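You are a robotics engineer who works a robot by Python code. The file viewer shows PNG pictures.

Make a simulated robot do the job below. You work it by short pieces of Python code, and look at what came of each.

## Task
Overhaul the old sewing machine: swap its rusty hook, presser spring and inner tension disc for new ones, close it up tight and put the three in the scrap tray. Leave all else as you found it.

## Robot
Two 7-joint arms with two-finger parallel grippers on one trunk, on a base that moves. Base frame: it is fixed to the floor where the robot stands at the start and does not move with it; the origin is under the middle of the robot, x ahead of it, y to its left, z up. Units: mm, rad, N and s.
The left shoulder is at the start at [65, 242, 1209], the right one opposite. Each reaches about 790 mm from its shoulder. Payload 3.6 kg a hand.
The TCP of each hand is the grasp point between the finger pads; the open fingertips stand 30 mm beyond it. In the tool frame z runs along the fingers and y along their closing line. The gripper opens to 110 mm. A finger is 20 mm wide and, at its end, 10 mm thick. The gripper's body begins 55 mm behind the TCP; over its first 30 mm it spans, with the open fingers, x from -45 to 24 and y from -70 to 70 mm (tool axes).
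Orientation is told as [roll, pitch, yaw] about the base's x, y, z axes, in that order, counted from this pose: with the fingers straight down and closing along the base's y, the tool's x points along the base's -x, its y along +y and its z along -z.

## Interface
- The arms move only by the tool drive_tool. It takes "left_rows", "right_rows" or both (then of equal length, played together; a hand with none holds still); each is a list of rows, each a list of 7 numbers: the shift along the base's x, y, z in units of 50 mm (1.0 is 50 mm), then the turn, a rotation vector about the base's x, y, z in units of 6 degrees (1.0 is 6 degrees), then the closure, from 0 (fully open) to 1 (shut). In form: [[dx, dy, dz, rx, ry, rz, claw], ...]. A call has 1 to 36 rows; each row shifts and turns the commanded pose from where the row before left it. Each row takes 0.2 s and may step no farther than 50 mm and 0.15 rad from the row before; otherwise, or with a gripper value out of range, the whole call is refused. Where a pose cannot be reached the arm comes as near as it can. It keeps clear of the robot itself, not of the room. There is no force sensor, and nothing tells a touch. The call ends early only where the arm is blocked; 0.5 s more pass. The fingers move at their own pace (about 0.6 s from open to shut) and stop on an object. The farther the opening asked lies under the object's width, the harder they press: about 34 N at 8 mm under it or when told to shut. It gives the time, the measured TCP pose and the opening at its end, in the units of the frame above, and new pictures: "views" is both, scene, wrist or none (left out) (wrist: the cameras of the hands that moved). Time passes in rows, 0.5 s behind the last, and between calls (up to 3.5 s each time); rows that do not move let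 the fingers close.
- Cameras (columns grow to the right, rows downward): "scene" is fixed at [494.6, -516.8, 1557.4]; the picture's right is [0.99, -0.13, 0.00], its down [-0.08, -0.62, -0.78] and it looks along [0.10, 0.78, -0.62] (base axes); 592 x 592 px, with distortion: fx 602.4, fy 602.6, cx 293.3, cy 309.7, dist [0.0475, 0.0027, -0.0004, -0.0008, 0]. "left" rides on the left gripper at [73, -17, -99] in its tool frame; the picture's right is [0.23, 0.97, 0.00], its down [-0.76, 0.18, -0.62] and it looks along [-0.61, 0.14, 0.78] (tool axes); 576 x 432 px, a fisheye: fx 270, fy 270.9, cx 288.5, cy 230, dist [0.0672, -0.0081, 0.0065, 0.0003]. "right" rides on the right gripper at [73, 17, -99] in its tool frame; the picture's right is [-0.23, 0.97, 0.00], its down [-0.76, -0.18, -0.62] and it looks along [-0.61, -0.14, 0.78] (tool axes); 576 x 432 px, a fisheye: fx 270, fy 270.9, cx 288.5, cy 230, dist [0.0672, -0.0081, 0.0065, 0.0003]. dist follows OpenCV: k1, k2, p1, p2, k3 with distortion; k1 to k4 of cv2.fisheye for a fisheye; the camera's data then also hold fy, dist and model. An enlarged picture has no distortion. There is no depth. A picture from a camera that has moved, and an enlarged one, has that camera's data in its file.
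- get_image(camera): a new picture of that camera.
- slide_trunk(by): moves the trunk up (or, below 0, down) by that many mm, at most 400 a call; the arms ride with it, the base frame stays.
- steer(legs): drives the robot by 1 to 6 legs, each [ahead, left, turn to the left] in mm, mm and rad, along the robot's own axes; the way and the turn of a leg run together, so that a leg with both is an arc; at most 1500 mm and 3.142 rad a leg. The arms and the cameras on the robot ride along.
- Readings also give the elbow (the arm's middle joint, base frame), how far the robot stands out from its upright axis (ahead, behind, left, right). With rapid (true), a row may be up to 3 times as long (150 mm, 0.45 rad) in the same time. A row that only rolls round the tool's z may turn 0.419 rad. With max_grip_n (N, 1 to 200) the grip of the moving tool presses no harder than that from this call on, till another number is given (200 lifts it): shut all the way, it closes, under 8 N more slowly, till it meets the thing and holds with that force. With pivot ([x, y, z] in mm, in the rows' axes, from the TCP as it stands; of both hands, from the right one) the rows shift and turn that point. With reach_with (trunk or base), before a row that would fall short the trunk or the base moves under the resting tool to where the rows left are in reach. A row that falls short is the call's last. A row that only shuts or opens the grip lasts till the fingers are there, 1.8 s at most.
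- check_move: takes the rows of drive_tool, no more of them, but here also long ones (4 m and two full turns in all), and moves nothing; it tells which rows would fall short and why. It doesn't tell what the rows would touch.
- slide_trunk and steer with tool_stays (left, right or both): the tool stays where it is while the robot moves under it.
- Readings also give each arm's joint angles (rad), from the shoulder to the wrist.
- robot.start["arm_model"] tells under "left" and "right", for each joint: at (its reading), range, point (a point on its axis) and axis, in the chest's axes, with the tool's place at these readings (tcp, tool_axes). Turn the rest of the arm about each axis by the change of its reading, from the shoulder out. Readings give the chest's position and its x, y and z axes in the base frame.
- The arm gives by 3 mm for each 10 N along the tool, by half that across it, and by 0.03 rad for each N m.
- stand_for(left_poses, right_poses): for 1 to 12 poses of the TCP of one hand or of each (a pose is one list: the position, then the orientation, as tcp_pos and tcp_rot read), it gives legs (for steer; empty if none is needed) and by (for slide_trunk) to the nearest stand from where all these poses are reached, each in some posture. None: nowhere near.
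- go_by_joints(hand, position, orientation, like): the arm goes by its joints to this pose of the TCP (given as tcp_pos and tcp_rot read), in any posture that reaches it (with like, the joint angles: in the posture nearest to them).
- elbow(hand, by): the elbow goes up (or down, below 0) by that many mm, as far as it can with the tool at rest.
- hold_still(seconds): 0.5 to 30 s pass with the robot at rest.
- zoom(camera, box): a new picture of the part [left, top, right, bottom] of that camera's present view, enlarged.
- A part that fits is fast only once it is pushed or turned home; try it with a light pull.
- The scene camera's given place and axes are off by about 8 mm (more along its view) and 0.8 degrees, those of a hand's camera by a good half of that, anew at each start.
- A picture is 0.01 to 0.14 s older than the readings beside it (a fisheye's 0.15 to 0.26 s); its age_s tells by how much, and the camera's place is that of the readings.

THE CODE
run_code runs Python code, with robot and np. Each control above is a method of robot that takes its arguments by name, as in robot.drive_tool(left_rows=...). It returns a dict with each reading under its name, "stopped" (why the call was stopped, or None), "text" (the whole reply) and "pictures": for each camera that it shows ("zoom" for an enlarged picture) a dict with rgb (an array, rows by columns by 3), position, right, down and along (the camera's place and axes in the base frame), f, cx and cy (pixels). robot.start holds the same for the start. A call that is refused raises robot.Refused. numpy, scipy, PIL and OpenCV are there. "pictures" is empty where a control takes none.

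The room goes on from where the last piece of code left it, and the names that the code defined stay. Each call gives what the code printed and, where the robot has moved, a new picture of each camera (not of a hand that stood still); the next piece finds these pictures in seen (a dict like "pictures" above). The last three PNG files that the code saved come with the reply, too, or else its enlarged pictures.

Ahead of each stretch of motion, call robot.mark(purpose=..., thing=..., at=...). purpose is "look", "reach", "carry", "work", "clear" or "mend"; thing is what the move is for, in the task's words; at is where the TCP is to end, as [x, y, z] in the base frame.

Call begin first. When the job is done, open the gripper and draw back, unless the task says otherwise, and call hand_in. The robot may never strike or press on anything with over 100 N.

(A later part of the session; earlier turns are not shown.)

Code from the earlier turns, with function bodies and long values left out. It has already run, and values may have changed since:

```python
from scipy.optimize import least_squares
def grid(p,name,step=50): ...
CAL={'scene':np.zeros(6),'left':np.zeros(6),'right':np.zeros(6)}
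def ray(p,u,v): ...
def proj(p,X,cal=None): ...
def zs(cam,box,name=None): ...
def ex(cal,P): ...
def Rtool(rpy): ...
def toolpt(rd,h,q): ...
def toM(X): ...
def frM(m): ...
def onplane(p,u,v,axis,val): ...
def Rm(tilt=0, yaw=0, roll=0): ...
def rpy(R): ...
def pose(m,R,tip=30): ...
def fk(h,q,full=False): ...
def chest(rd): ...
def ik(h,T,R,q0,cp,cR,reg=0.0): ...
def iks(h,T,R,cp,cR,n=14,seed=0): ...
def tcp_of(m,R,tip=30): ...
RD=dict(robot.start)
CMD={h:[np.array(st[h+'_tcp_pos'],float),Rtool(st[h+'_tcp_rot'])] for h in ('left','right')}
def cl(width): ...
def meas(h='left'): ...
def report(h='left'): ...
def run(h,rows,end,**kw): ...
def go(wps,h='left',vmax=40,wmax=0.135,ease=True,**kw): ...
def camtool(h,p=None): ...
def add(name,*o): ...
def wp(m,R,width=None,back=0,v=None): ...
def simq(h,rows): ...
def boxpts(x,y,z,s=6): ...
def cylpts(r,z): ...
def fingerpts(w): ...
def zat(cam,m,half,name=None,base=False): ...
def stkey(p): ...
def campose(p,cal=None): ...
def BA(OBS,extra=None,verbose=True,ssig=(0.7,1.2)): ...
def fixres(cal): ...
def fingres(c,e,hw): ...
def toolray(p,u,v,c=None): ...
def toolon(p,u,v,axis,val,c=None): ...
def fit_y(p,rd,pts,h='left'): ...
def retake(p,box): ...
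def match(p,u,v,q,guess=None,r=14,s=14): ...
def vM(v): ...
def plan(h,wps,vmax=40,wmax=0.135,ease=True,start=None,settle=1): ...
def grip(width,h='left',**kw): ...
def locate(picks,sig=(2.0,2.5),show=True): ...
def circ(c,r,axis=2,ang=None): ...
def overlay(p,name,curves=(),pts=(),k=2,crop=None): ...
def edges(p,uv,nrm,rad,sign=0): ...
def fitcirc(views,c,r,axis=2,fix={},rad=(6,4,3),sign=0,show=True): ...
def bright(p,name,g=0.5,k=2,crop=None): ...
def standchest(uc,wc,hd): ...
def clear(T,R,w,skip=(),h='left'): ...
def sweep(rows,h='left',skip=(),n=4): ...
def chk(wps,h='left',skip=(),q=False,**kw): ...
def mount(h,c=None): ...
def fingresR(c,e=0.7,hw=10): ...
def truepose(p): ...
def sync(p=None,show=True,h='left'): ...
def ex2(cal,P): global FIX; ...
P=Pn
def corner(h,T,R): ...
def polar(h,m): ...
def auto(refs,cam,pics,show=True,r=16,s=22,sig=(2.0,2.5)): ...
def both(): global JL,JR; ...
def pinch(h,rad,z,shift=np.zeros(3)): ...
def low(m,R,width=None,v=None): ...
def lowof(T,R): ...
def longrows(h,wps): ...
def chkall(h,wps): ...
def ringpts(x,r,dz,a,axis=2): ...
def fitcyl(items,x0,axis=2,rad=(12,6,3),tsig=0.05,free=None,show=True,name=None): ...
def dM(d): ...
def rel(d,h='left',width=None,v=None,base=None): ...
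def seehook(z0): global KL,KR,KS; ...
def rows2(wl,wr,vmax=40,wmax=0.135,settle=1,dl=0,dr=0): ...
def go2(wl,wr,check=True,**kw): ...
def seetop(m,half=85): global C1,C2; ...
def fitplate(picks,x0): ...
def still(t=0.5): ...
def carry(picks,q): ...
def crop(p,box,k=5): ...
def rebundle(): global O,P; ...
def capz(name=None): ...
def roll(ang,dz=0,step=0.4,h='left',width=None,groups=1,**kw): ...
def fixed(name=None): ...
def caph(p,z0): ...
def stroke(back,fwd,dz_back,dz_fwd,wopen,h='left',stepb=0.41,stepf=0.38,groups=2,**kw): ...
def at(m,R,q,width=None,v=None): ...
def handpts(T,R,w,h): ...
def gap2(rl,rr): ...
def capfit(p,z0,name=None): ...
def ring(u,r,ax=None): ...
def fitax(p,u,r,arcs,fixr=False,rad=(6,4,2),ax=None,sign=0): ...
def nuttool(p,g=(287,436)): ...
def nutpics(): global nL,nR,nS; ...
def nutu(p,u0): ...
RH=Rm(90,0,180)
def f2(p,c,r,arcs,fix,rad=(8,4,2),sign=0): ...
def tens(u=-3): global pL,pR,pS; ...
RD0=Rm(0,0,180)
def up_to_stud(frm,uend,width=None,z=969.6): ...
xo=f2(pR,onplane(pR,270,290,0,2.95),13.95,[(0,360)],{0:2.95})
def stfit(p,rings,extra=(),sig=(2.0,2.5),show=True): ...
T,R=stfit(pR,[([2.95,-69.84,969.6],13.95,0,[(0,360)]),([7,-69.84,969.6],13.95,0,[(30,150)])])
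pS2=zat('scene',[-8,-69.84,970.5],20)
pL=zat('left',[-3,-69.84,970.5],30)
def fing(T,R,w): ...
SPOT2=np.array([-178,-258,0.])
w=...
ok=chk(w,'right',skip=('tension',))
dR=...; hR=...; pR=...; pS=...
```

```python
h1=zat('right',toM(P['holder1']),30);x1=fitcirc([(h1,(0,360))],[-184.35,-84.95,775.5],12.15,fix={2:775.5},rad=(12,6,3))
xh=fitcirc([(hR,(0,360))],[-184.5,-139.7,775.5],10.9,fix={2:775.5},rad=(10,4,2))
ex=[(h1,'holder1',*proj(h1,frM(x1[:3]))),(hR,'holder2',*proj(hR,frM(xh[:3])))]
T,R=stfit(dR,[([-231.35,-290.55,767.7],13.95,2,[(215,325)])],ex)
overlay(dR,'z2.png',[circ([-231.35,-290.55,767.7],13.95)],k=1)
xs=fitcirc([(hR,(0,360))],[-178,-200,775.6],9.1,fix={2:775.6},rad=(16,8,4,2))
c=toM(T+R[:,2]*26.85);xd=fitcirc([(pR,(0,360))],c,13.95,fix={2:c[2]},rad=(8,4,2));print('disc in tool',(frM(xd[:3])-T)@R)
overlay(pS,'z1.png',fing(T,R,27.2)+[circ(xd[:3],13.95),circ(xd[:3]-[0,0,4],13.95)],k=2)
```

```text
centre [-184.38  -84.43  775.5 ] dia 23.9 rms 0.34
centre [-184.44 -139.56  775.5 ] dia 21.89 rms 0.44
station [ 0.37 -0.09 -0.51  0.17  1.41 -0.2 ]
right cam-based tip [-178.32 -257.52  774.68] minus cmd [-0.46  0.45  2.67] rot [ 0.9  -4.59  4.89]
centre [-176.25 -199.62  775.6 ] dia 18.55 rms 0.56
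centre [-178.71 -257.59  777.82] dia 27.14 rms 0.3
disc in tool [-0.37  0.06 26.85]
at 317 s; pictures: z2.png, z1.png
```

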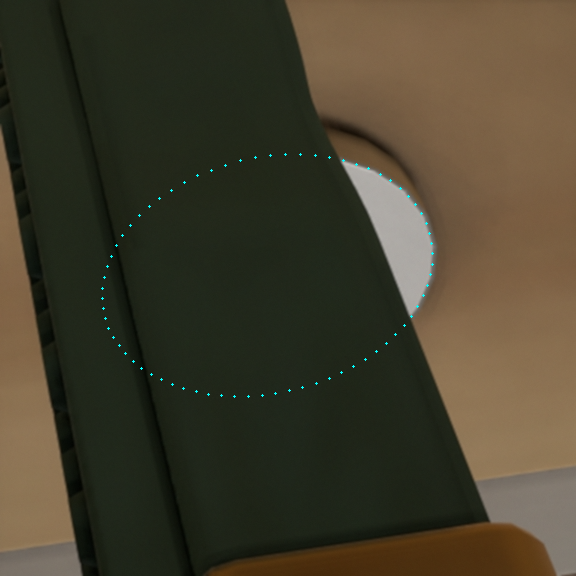

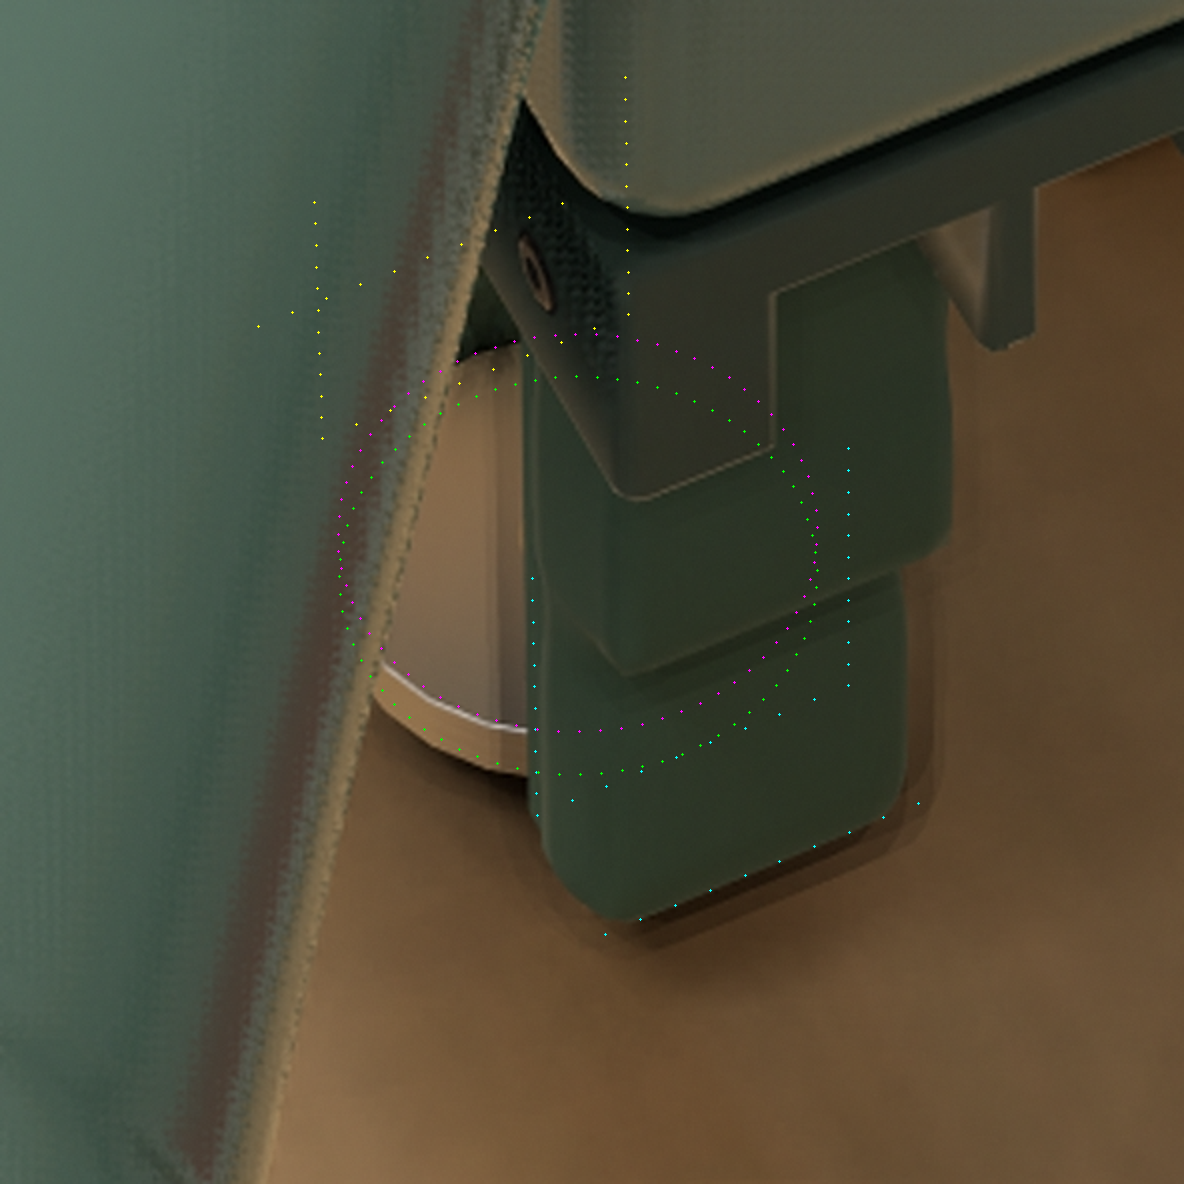

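```python
OFFB2=vM(T-CMD['right'][0]);print(OFFB2)
go([rel([0,0,-9.8],'right',v=5)],h='right',ease=False)
still()
def boardloc(show=True):
    h1=zat('right',toM(P['holder1']),30);h2=zat('right',toM(P['holder2']),30)
    x1=fitcirc([(h1,(0,360))],[-184.35,-84.95,775.5],12.0,fix={2:775.5},rad=(20,12,6,3),show=show)
    xh=fitcirc([(h2,(0,360))],[-184.5,-139.7,775.5],10.9,fix={2:775.5},rad=(20,10,4,2),show=show)
    return [(h1,'holder1',*proj(h1,frM(x1[:3]))),(h2,'holder2',*proj(h2,frM(xh[:3])))]
ex=boardloc();dR=zat('right',toM(P['disc']),36)
T,R=stfit(dR,[([-231.35,-290.55,767.7],13.95,2,[(215,325)])],ex)
pS=zat('scene',[-178,-258,772],22);overlay(pS,'z1.png',fing(T,R,27.2)+[circ([xd[0],xd[1],767.6],13.95),circ([xd[0],xd[1],763.6],13.95)],k=2)
pR=zs('right',[245,140,345,240],'z2.png')
```

```text
[-0.46  0.45  2.67]
right tipM [-179.61 -257.9   764.95] err M [-1.67  0.01  2.75] rot err mrad [ 3.49 -0.91  3.63] w 27.2 q [ 0.67  0.33 -0.99  1.74  1.41 -2.18 -1.54] stopped None
centre [-185.03  -82.58  775.5 ] dia 24.18 rms 0.49
centre [-185.03 -138.28  775.5 ] dia 22.11 rms 0.28
station [ 0.22 -0.52  0.52  0.31  1.65  0.51]
right cam-based tip [-179.   -257.31  764.98] minus cmd [-1.19  0.66  2.78] rot [ 0.81 -6.26  4.93]
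at 318 s; pictures: scene, right, z1.png, z2.png
```

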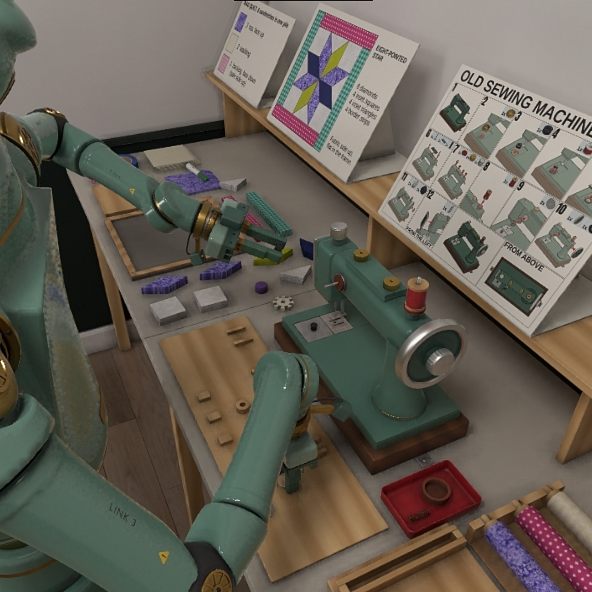

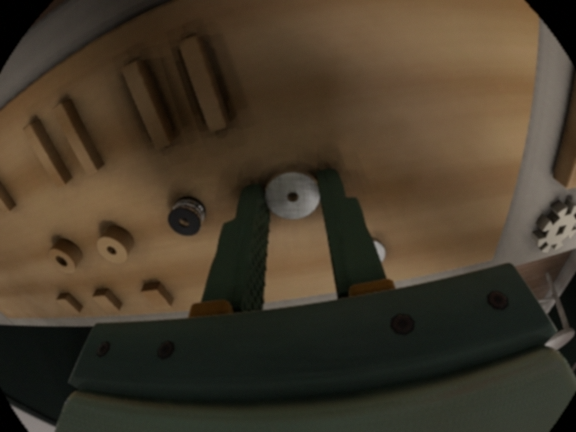

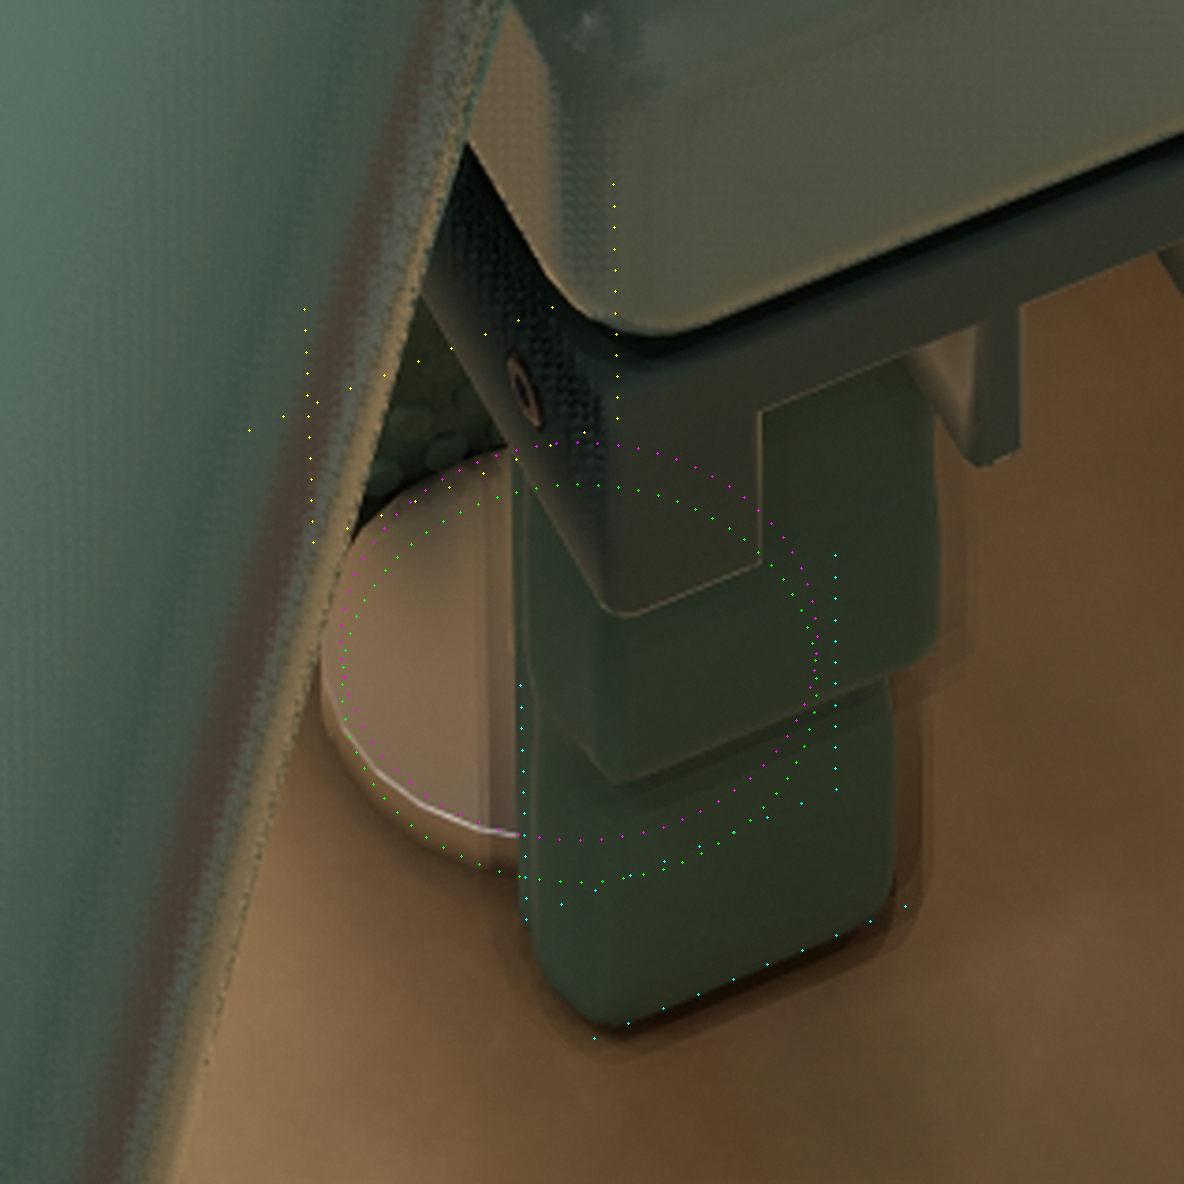

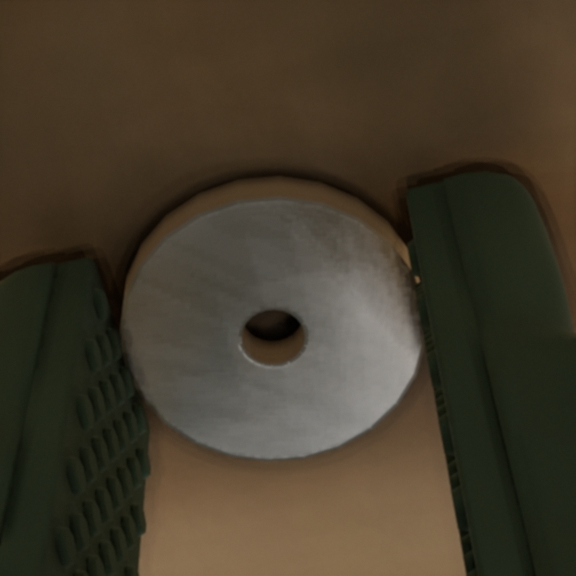

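```python
PUT_OD=[CMD['right'][0].copy(),CMD['right'][1].copy()];PUT_OD_TRUE=[T,R]
robot.mark(purpose='clear',thing='outer tension disc',at=[float(x) for x in CMD['right'][0]])
grip(38,'right',max_grip_n=200)
PUT_OD_PIC=zs('right',[245,140,345,240])
w=up_to_stud(-258,0)
ok=chk(w,'right',skip=('tension',))
if ok:
    robot.mark(purpose='reach',thing='rusty inner tension disc',at=[float(x) for x in w[-1][0]])
    go(w,h='right')
    still()
    pR=zs('right',[250,135,340,235],'z3.png')
    xo=f2(pR,onplane(pR,270,290,0,7.0),13.95,[(0,360)],{0:7.0})
    locate([(pR,frM([7,-69.84,969.6]),*proj(pR,frM(xo[:3])))])
    T,R=stfit(pR,[([7.0,-69.84,969.6],13.95,0,[(0,360)]),([11,-69.84,969.6],13.95,0,[(30,150)])])
    pS2=zat('scene',[-8,-69.84,970.5],20);overlay(pS2,'z1.png',fing(T,R,37.9),k=2)
    bS=zat('scene',[-195,-250,770],55,'z2.png')
```

```text
right tipM [-180.25 -258.84  766.45] err M [-2.31 -0.93  4.25] rot err mrad [ 3.49 -0.91  3.63] w 38.1 q [ 0.67  0.33 -0.99  1.74  1.4  -2.18 -1.54] stopped None
18 rows: every row is in reach
clearance [(8.7, ('fing', 'table'), 1), (15.4, ('fing', 'head'), 17), (17.0, ('fing', 'arm'), 17), (34.6, ('fing', 'brass'), 17)]
right tipM [ -0.86 -70.83 973.91] err M [-0.86 -0.95  4.25] rot err mrad [-1.42 -2.41 -1.37] w 38.1 q [ 1.01 -0.06 -1.61  1.46 -0.2  -1.66 -1.01] stopped None
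centre [  7.   -68.86 973.6 ] dia 27.79 rms 0.3
station [ 1.76  3.08  0.38 -0.58  0.37  0.07] res [0.1 0.1]
right cam-based tip [ -4.06 -69.75 970.89] minus cmd [-4.05  0.15  1.29] rot [-0.07 -0.02 -1.94]
station [ 1.81  2.13  4.88 -0.54  0.21 -0.01]
right cam-based tip [  0.06 -69.32 968.88] minus cmd [ 0.06  0.58 -0.72] rot [-0.04 -0.1  -1.78]
at 323 s; pictures: scene, right, z3.png, z1.png, z2.png
```

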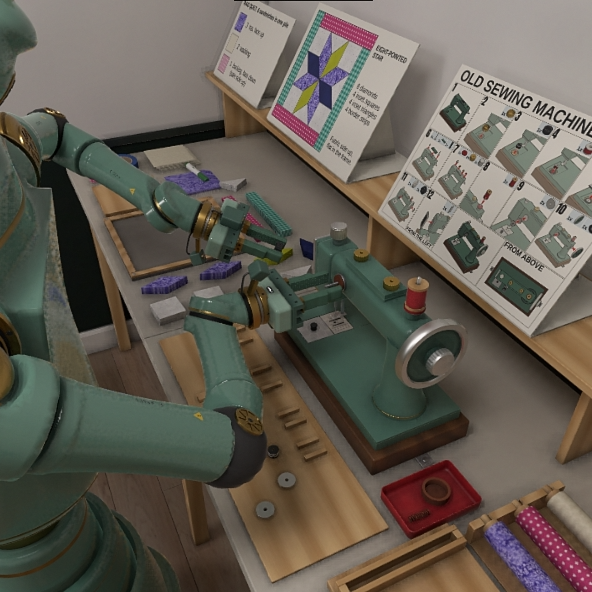

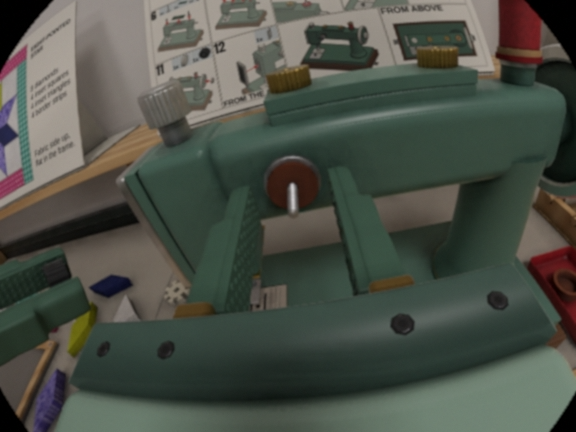

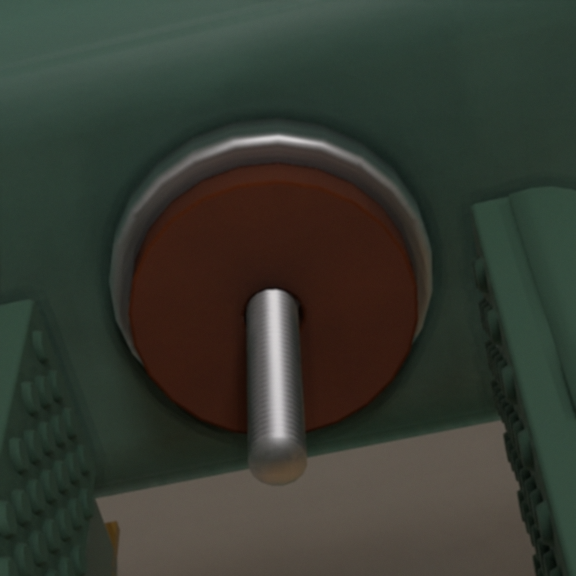

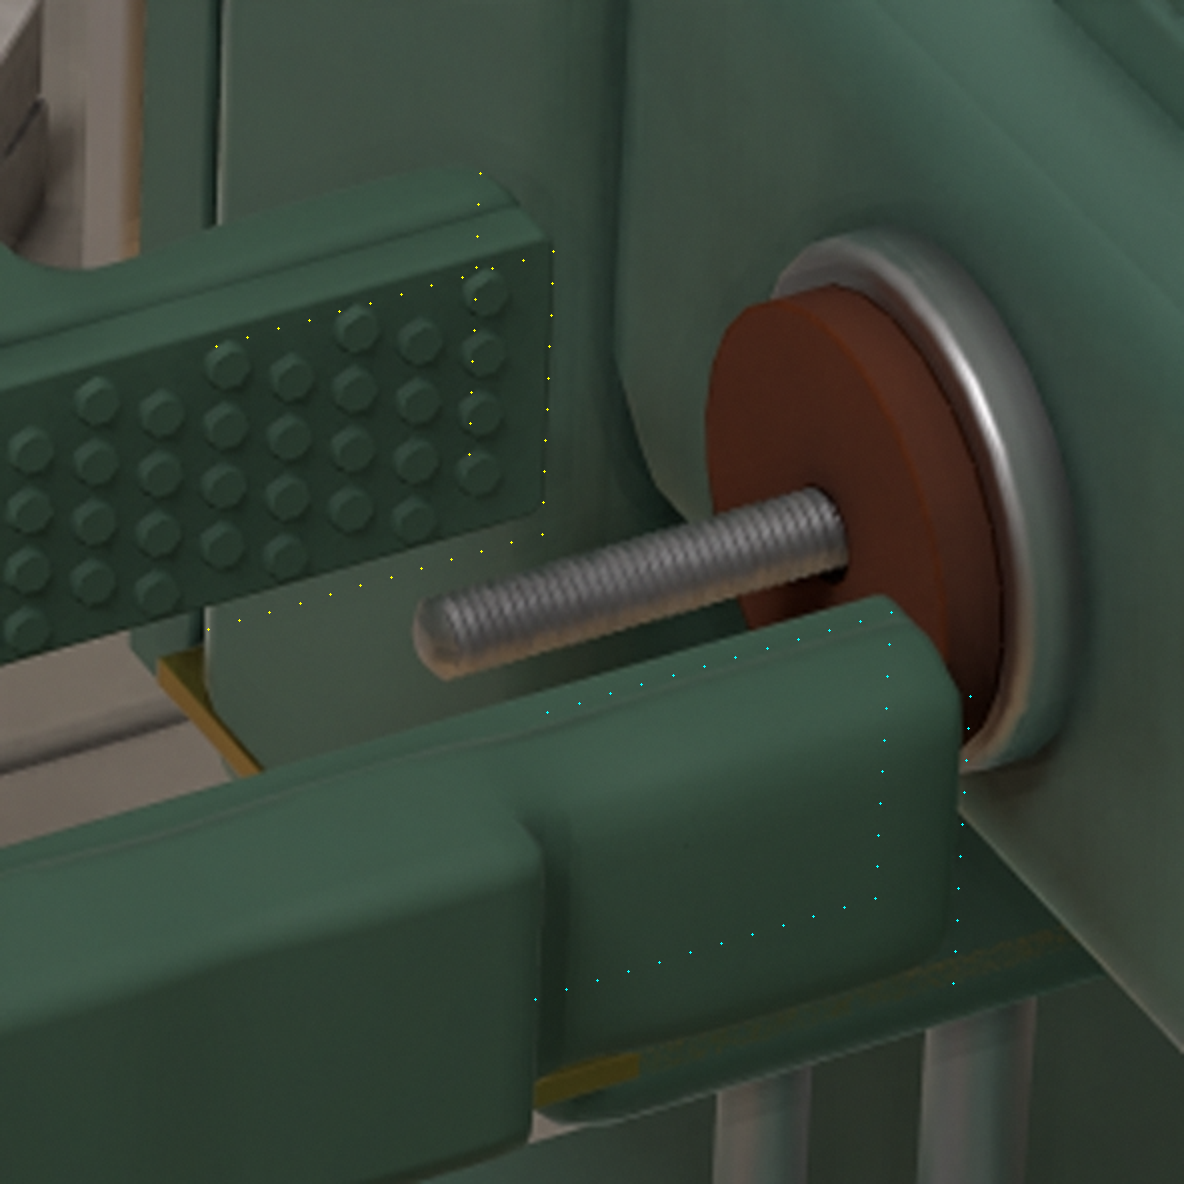

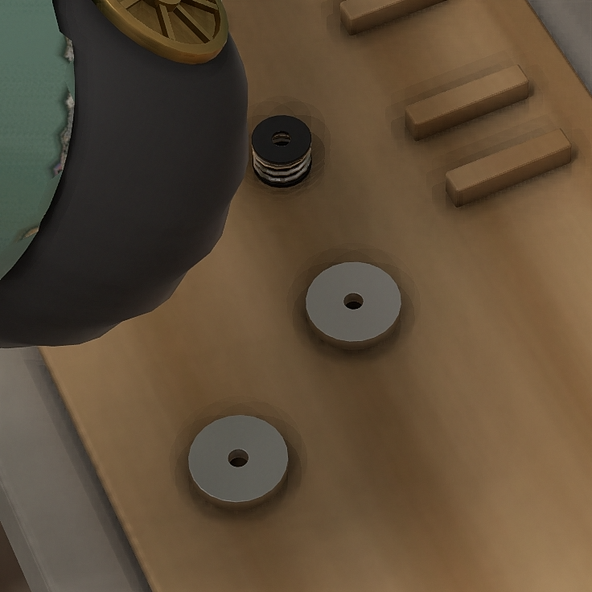

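```python
a=zat('scene',[-176.3,-199.6,775],12);xs=fitcirc([(a,(0,360))],[-176.3,-199.6,775.6],9.1,fix={2:775.6},rad=(16,8,4,2));P['tspring']=frM(xs[:3])
a=zat('scene',[-179,-257.5,767],14);xo=fitcirc([(a,(0,360))],[-179.5,-257.3,767.65],13.95,fix={2:767.65},rad=(16,8,4,2));P['odiscB']=frM(xo[:3])
b=zat('scene',[0,-383,770],55,'z1.png')
for nm,uv,z in [('spring a',(193,411),766),('spring b',(290,371),766),('hook',(336,243),775.5),('rim NL',(48,243),780),('rim NR',(207,478),780),('rim FL',(393,95),780),('rim FR',(573,300),780)]: print(nm,onplane(b,*uv,2,z))
print('wall',onplane(b,215,165,2,780),onplane(b,122,363,2,780))
for tl,yw,ro in [(20,0,180),(20,0,140),(20,0,220),(16,20,130),(16,20,230),(16,30,250),(16,30,110),(18,15,240)]:
    R=Rm(tl,yw,ro);T=wp([-33,-370,770],R)[0]
    print(tl,yw,ro,'closing',vM(R[:,1]).round(2),'x',vM(R[:,0]).round(2),clear(T,R,31,('tray','table'),'right')[:3])
```

```text
centre [-176.83 -199.63  775.6 ] dia 18.69 rms 0.49
centre [-179.89 -257.08  767.65] dia 27.88 rms 0.24
spring a [ -44.8  -398.55  766.  ]
spring b [ -13.27 -399.88  766.  ]
hook [  18.39 -375.96  775.5 ]
rim NL [ -57.67 -342.59  780.  ]
rim NR [ -59.68 -423.84  780.  ]
rim FL [  62.4  -343.26  780.  ]
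rim FR [  63.98 -422.68  780.  ]
wall [   0.45 -341.05  780.  ] [ -60.5  -384.54  780.  ]
20 0 180 closing [ 0. -1.  0.] x [0.94 0.   0.34] [(29.7, 'body', 'kit'), (31.4, 'wrist', 'wheel0'), (31.5, 'fing', 'kit')]
20 0 140 closing [ 0.6  -0.77  0.22] x [0.72 0.64 0.26] [(-10.4, 'cam', 'wheel2'), (-10.0, 'cam', 'wheel1'), (-1.4, 'cam', 'wheel0')]
20 0 220 closing [-0.6  -0.77 -0.22] x [ 0.72 -0.64  0.26] [(8.4, 'body', 'wheel1'), (10.7, 'body', 'wheel2'), (22.7, 'body', 'wheel3')]
16 20 130 closing [ 0.91 -0.35  0.21] x [0.32 0.93 0.18] [(-6.6, 'cam', 'wheel1'), (-1.7, 'cam', 'wheel2'), (0.3, 'cam', 'wheel0')]
16 20 230 closing [-0.47 -0.86 -0.21] x [ 0.84 -0.51  0.18] [(6.3, 'body', 'wheel2'), (7.9, 'body', 'wheel1'), (19.5, 'body', 'wheel3')]
16 30 250 closing [-0.61 -0.75 -0.26] x [ 0.75 -0.65  0.09] [(9.6, 'body', 'wheel2'), (9.7, 'body', 'wheel1'), (17.2, 'body', 'wheel3')]
16 30 110 closing [0.95 0.16 0.26] x [-0.19  0.98  0.09] [(18.3, 'body', 'wheel2'), (18.6, 'body', 'wheel3'), (20.3, 'body', 'wheel1')]
18 15 240 closing [-0.67 -0.7  -0.27] x [ 0.68 -0.71  0.15] [(9.6, 'body', 'wheel1'), (11.0, 'body', 'wheel2'), (18.8, 'body', 'wheel3')]
at 323 s; pictures: z1.png
```

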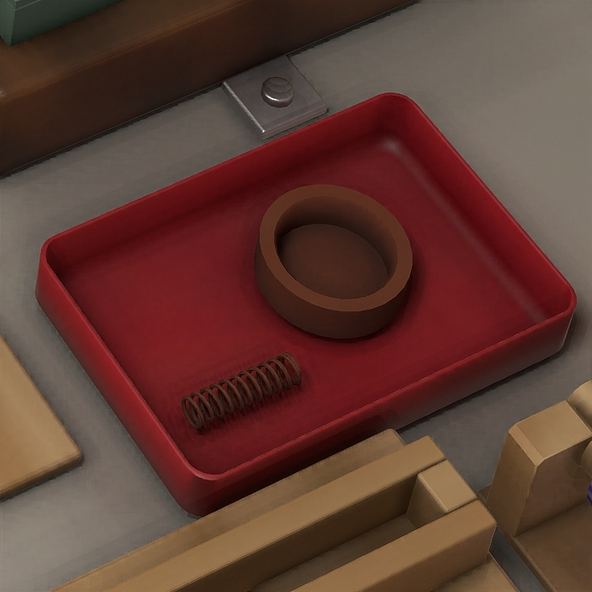

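```python
w=[rel([9.9,-0.5,-0.6],'right',v=5)]
robot.mark(purpose='reach',thing='rusty inner tension disc',at=[float(x) for x in w[-1][0]])
go(w,h='right',ease=False)
grip(0,'right',max_grip_n=18)
G_ID=[CMD['right'][0].copy(),CMD['right'][1].copy()]
REF_ID=(zat('scene',[-3,-69.84,970.5],20),zs('right',[250,135,340,235],'z2.png'))
RT=Rm(20,0,180);wT=wp([-33,-371,772],RT,v=12)
robot.mark(purpose='carry',thing='rusty inner tension disc',at=[float(x) for x in wT[0]])
go([rel([-8,0,0.7],'right',v=4)],h='right',ease=False)
pS=zat('scene',[-3,-69.84,970.5],20,'z1.png');pR=zs('right',[250,135,340,235],'z3.png')
w=[rel([-31,0,0],'right',v=12),wp([-66,-115,950],Rm(78,0,180)),wp([-95,-290,865],Rm(45,0,180)),wp([-58,-366,812],Rm(26,0,180)),wp([-38,-371,790],RT,v=20)]
chk(w+[wT],'right',q=True,skip=('tension','tray'))
```

```text
right tipM [ 10.53 -70.27 972.06] err M [0.63 0.08 3.05] rot err mrad [-0.61 -0.51 -0.37] w 38.1 q [ 1.02 -0.07 -1.61  1.42 -0.2  -1.62 -1.01] stopped None
right tipM [ 10.21 -70.62 971.86] err M [ 0.31 -0.23  2.95] rot err mrad [-4.46  1.75 -1.37] w 27.3 q [ 1.02 -0.07 -1.61  1.43 -0.2  -1.62 -1.01] stopped None
right tipM [  0.82 -70.27 972.49] err M [-1.08  0.14  2.85] rot err mrad [-2.38  1.46 -2.37] w 27.3 q [ 1.01 -0.06 -1.61  1.46 -0.2  -1.65 -1.02] stopped None
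17 rows: every row is in reach
clearance [(8.3, ('fing', 'table'), 16), (20.9, ('fing', 'arm'), 1), (31.7, ('body', 'kit'), 16), (31.8, ('wrist', 'wheel0'), 16)]
    [ 1.   -0.06 -1.61  1.47 -0.21 -1.66 -1.01] 0.0
    [ 0.92  0.05 -1.58  1.71 -0.11 -1.77 -1.09] 0.0
    [ 0.88  0.37 -1.45  2.03  0.28 -1.77 -1.24] 0.0
    [ 0.95  0.66 -1.37  2.07  0.69 -1.57 -1.44] 0.0
    [ 1.07  0.64 -1.34  1.64  1.15 -1.38 -1.87] 0.0
    [ 1.07  0.56 -1.34  1.45  1.18 -1.33 -1.99] 0.0
at 326 s; pictures: scene, right, z2.png, z1.png, z3.png
```

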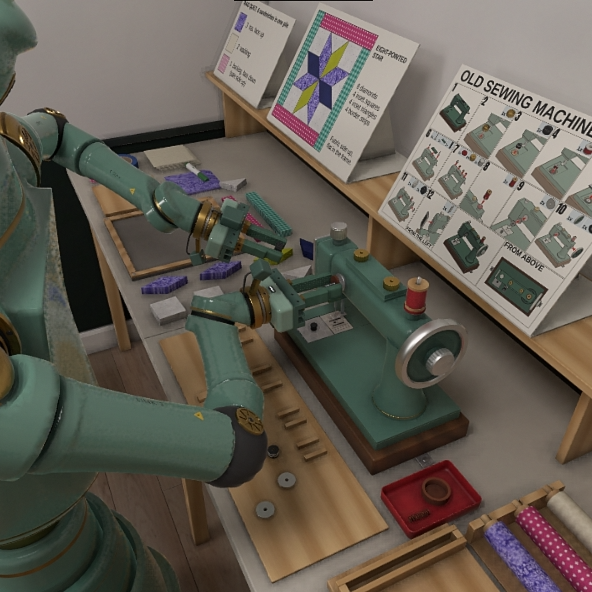

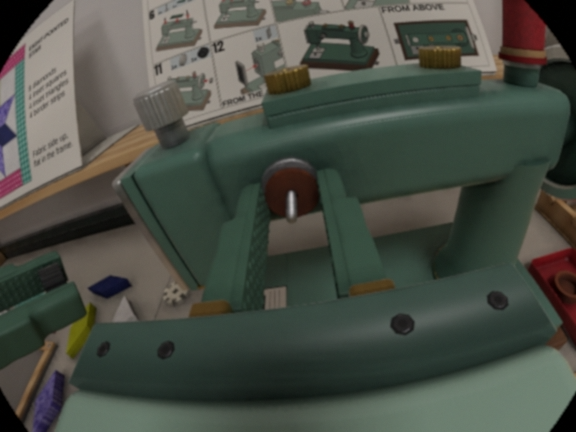

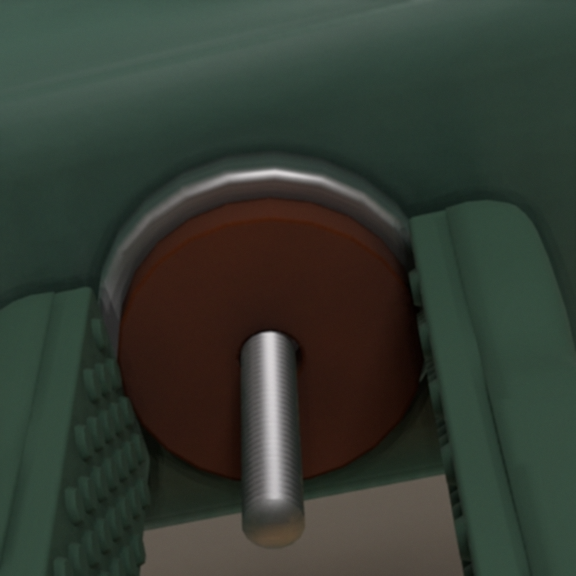

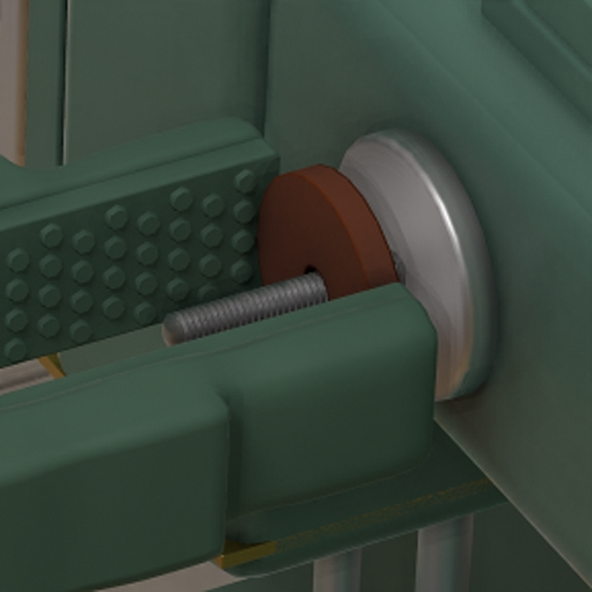

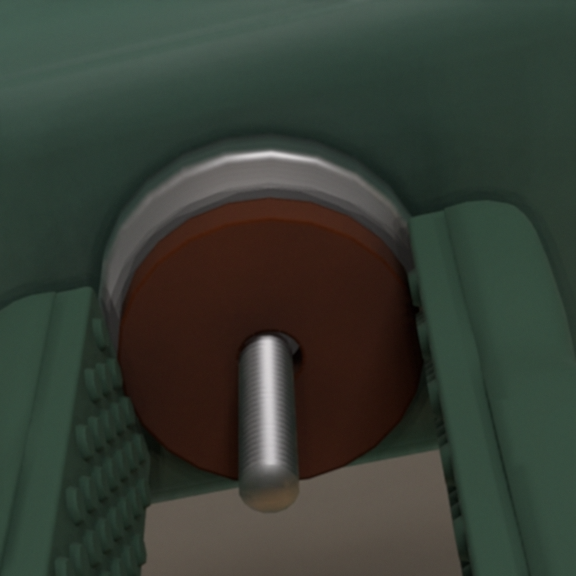

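```python
go(w+[wT],h='right')
still()
b=zat('scene',[-30,-375,775],40,'z1.png')
pR=zs('right',[215,120,375,280],'z2.png')
pT=zat('scene',[-3,-69.84,970.5],20,'z3.png')
```

```text
right tipM [ -33.03 -372.27  773.97] err M [-0.06 -1.3   1.96] rot err mrad [ 0.31 -0.88  3.63] w 26.9 q [ 1.07  0.56 -1.34  1.46  1.19 -1.33 -1.99] stopped None
at 330 s; pictures: scene, right, z1.png, z2.png, z3.png
```

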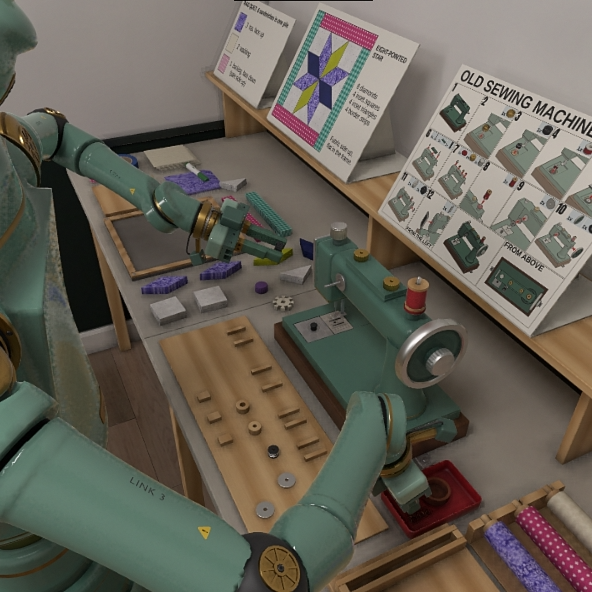

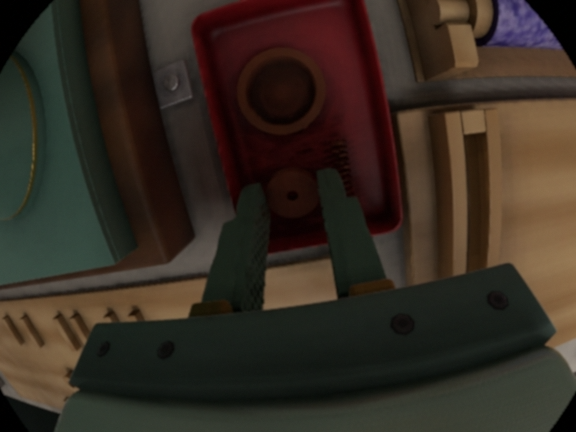

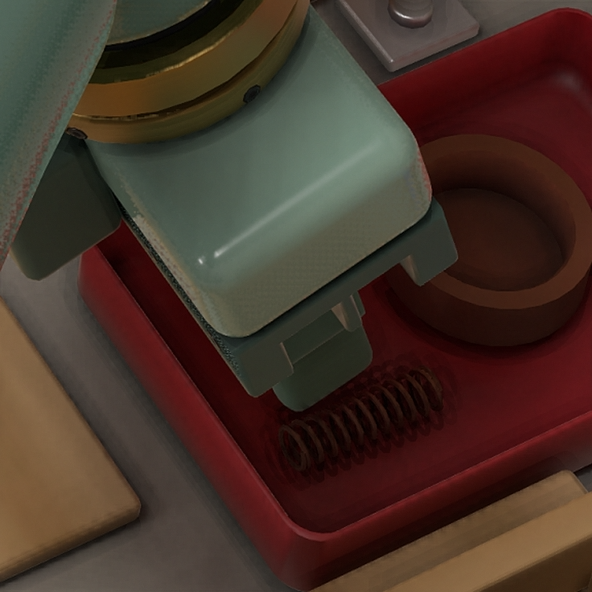

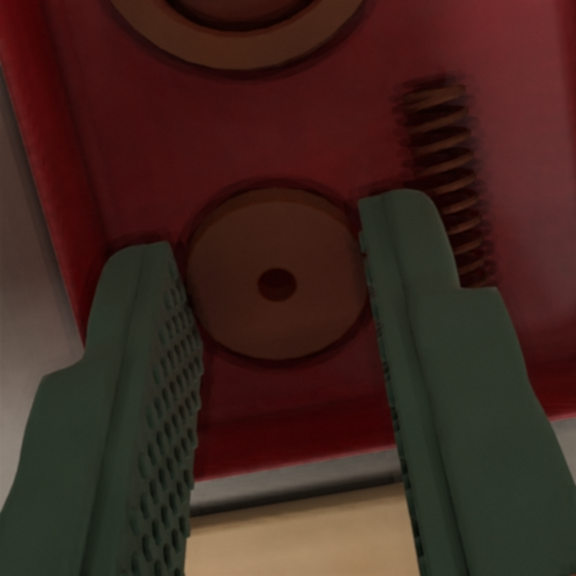

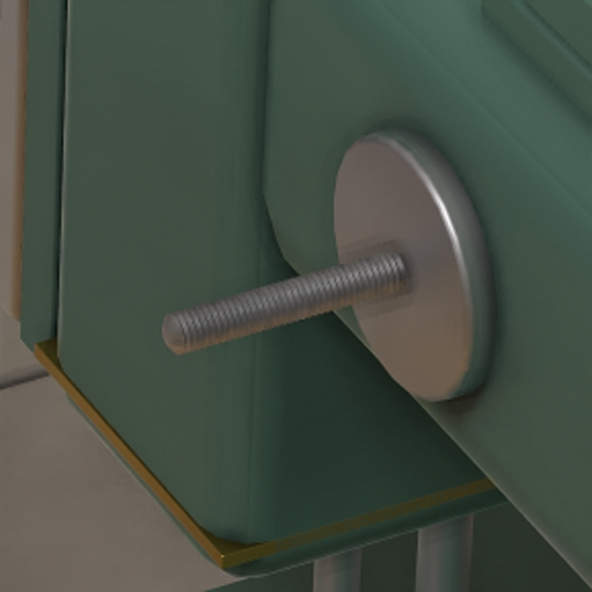

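```python
robot.mark(purpose='clear',thing='rusty inner tension disc',at=[float(x) for x in CMD['right'][0]])
grip(32,'right',max_grip_n=200)
ND=np.array([-231.4,-290.55,767.7])
w=[rel([-5,0,26],'right',v=16),wp([-95,-350,815],Rm(14,0,180)),wp([-205,-298,805],Rm(2,0,180),38),wp([ND[0]+0.8,ND[1]-0.5,786],RD0,38,v=20),wp([ND[0]+0.8,ND[1]-0.5,771],RD0,38,v=12)]
if chk(w,'right',skip=('tray',)):
    robot.mark(purpose='reach',thing='new tension disc',at=[float(x) for x in w[-1][0]])
    go(w,h='right')
    still()
    b=zat('scene',[0,-383,770],55,'z1.png')
    pR=zs('right',[240,130,350,240],'z2.png')
    oR=zat('right',toM(P['odiscB']),45,'z3.png')
```

```text
right tipM [ -32.81 -372.3   774.47] err M [ 0.16 -1.28  2.46] rot err mrad [-1.47 -1.5   2.94] w 32.0 q [ 1.07  0.56 -1.34  1.46  1.19 -1.34 -1.99] stopped None
11 rows: every row is in reach
clearance [(10.7, ('fing', 'table'), 10), (24.0, ('cam', 'wheel0'), 4), (27.2, ('cam', 'wheel1'), 4), (30.0, ('fing', 'kit'), 1)]
right tipM [-230.53 -289.94  772.75] err M [0.07 1.05 1.75] rot err mrad [ 1.89  0.65 -2.37] w 37.6 q [ 1.03  0.63 -1.52  1.98  1.49 -1.77 -1.4 ] stopped None
at 333 s; pictures: scene, right, z1.png, z2.png, z3.png
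```

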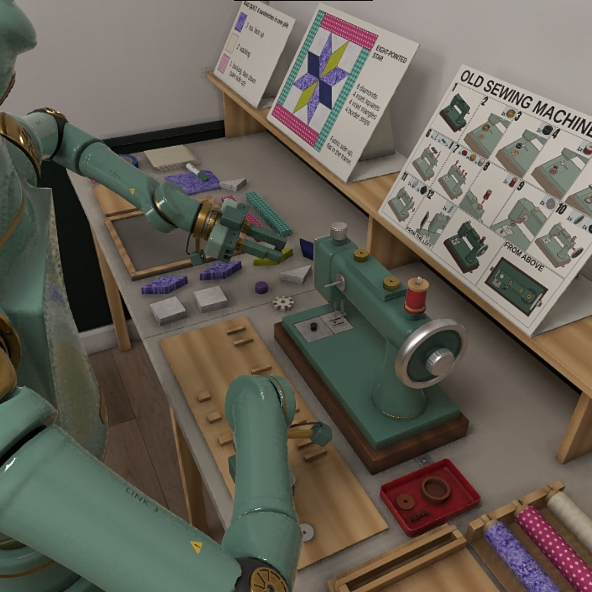

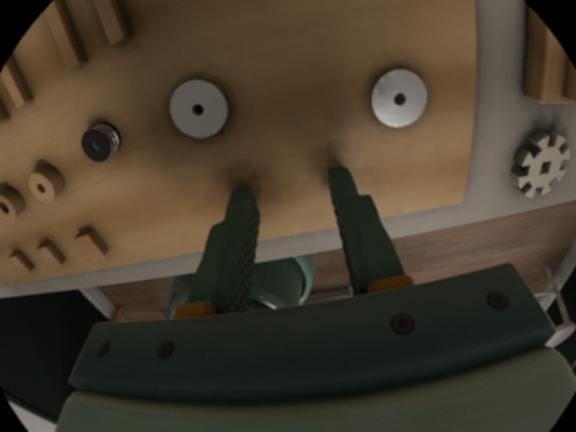

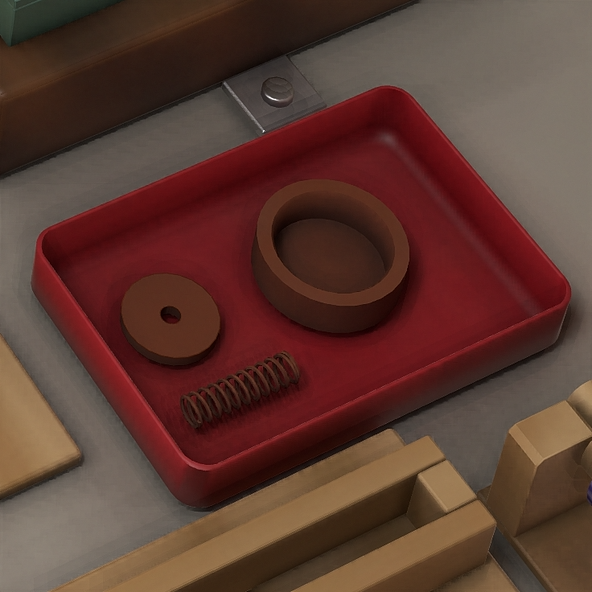

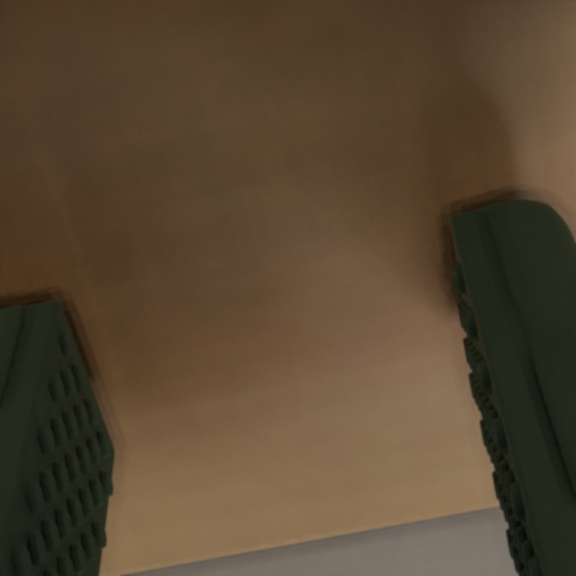

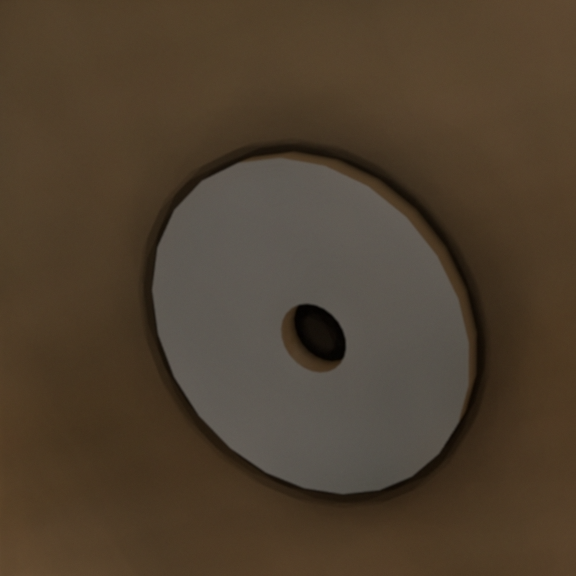

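```python
nR=zs('right',[355,53,445,143],'z1.png')
c=onplane(nR,288,288,2,767.7);print(c)
nS=zat('scene',c,30,'z2.png')
ex=[]
T,R=stfit(oR,[(toM(P['odiscB']),13.95,2,[(0,360)])])
xn=fitcirc([(nR,(0,360))],onplane(nR,288,288,2,767.7),13.95,fix={2:767.7},rad=(16,8,4,2))
a=zs('scene',[150,300,450,592],'z3.png')
print(toM(np.array(RD['right_elbow'])))
```

```text
[-193.78 -353.3   767.7 ]
station [-1.17 -2.26  2.95  1.47  1.1   0.93]
right cam-based tip [-232.62 -288.78  770.67] minus cmd [-2.06  2.24 -0.33] rot [ 1.2  -1.3  -0.56]
centre [-193.65 -350.43  767.7 ] dia 27.87 rms 1.05
[-357.9  -548.97 1039.75]
at 333 s; pictures: z1.png, z2.png, z3.png
```

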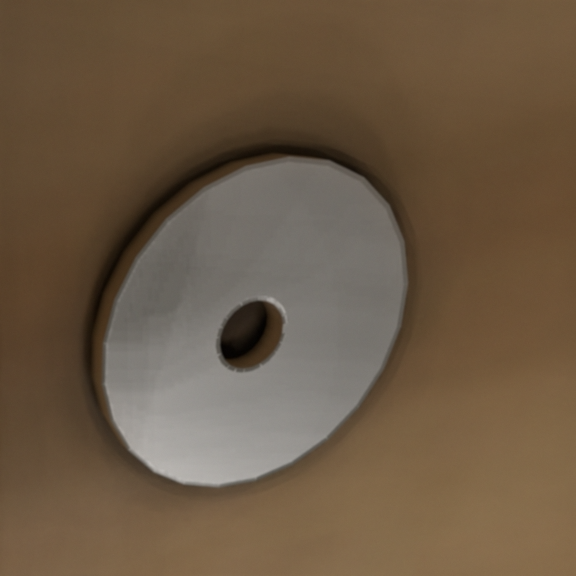

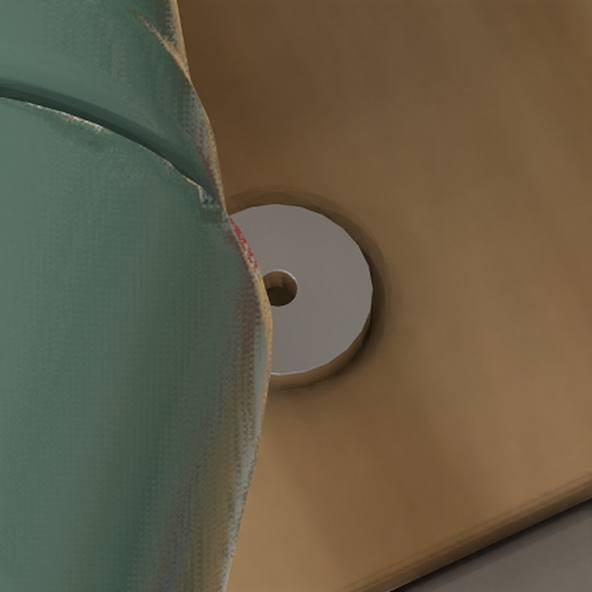

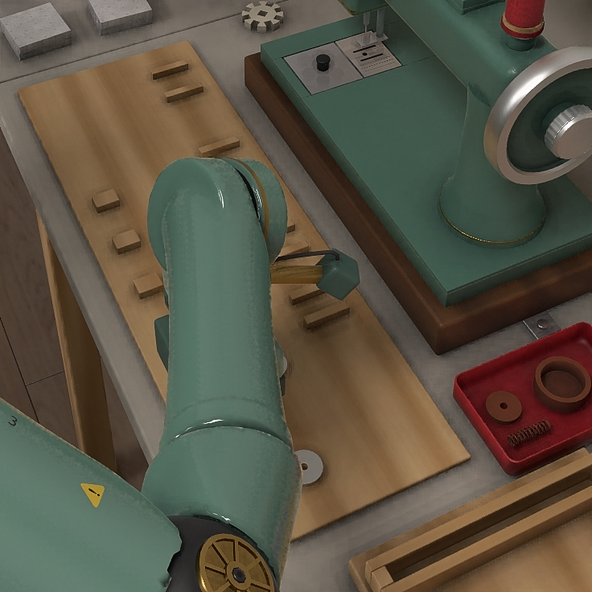

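```python
xs=fitcirc([(nS,(-110,70))],onplane(nS,279,288,2,767.7),13.95,fix={2:767.7,3:13.95},rad=(6,4,2))
P['ndisc']=frM(xs[:3])
xn=fitcirc([(nR,(0,360))],onplane(nR,254,328,2,767.7),13.95,fix={2:767.7},rad=(16,8,4,2))
T,R=stfit(oR,[(toM(P['odiscB']),13.95,2,[(0,360)])],[(nR,'ndisc',*proj(nR,frM(xn[:3])))])
OFF=vM(T-CMD['right'][0]);ND=xs[:3].copy();print(ND,OFF)
w=[rel([6,-9,11],'right',v=14),wp(ND-OFF+[-5,8,15],RD0,38,v=30),wp(ND-OFF+[0,0,3],RD0,38,v=10)]
if chk(w,'right'):
    robot.mark(purpose='mend',thing='new tension disc',at=[float(x) for x in w[-1][0]])
    go(w,h='right')
    still()
    pR=zs('right',[240,130,350,240],'z2.png')
    xn=fitcirc([(pR,(0,360))],ND,13.95,fix={2:767.7},rad=(25,16,8,4,2))
    oR=zat('right',toM(P['odiscB']),35,'z3.png')
    xo=fitcirc([(oR,(0,360))],toM(P['odiscB']),13.95,fix={2:767.65},rad=(25,16,8,4,2))
    pS=zat('scene',ND,22,'z1.png')
```

```text
centre [-195.81 -349.99  767.7 ] dia 27.9 rms 0.23
centre [-195.58 -347.85  767.7 ] dia 27.18 rms 0.73
station [-0.01 -1.65  0.79  0.36  0.37  1.66]
right cam-based tip [-232.14 -290.    772.81] minus cmd [-1.55  1.    1.81] rot [ 1.58 -0.26 -1.59]
[-195.81 -349.99  767.7 ] [-1.55  1.    1.81]
7 rows: every row is in reach
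clearance [(8.6, ('fing', 'table'), 6), (44.2, ('body', 'kit'), 6), (47.0, ('fing', 'kit'), 6), (71.8, ('box', 'kit'), 6)]
right tipM [-194.89 -351.4   772.35] err M [-0.63 -0.53  3.47] rot err mrad [ 3.78  1.3  -2.37] w 37.6 q [ 1.04  0.73 -1.45  1.86  1.52 -1.68 -1.66] stopped None
centre [-196.33 -349.88  767.7 ] dia 27.62 rms 0.32
centre [-180.17 -255.98  767.65] dia 28.1 rms 0.23
at 335 s; pictures: scene, right, z2.png, z3.png, z1.png
```

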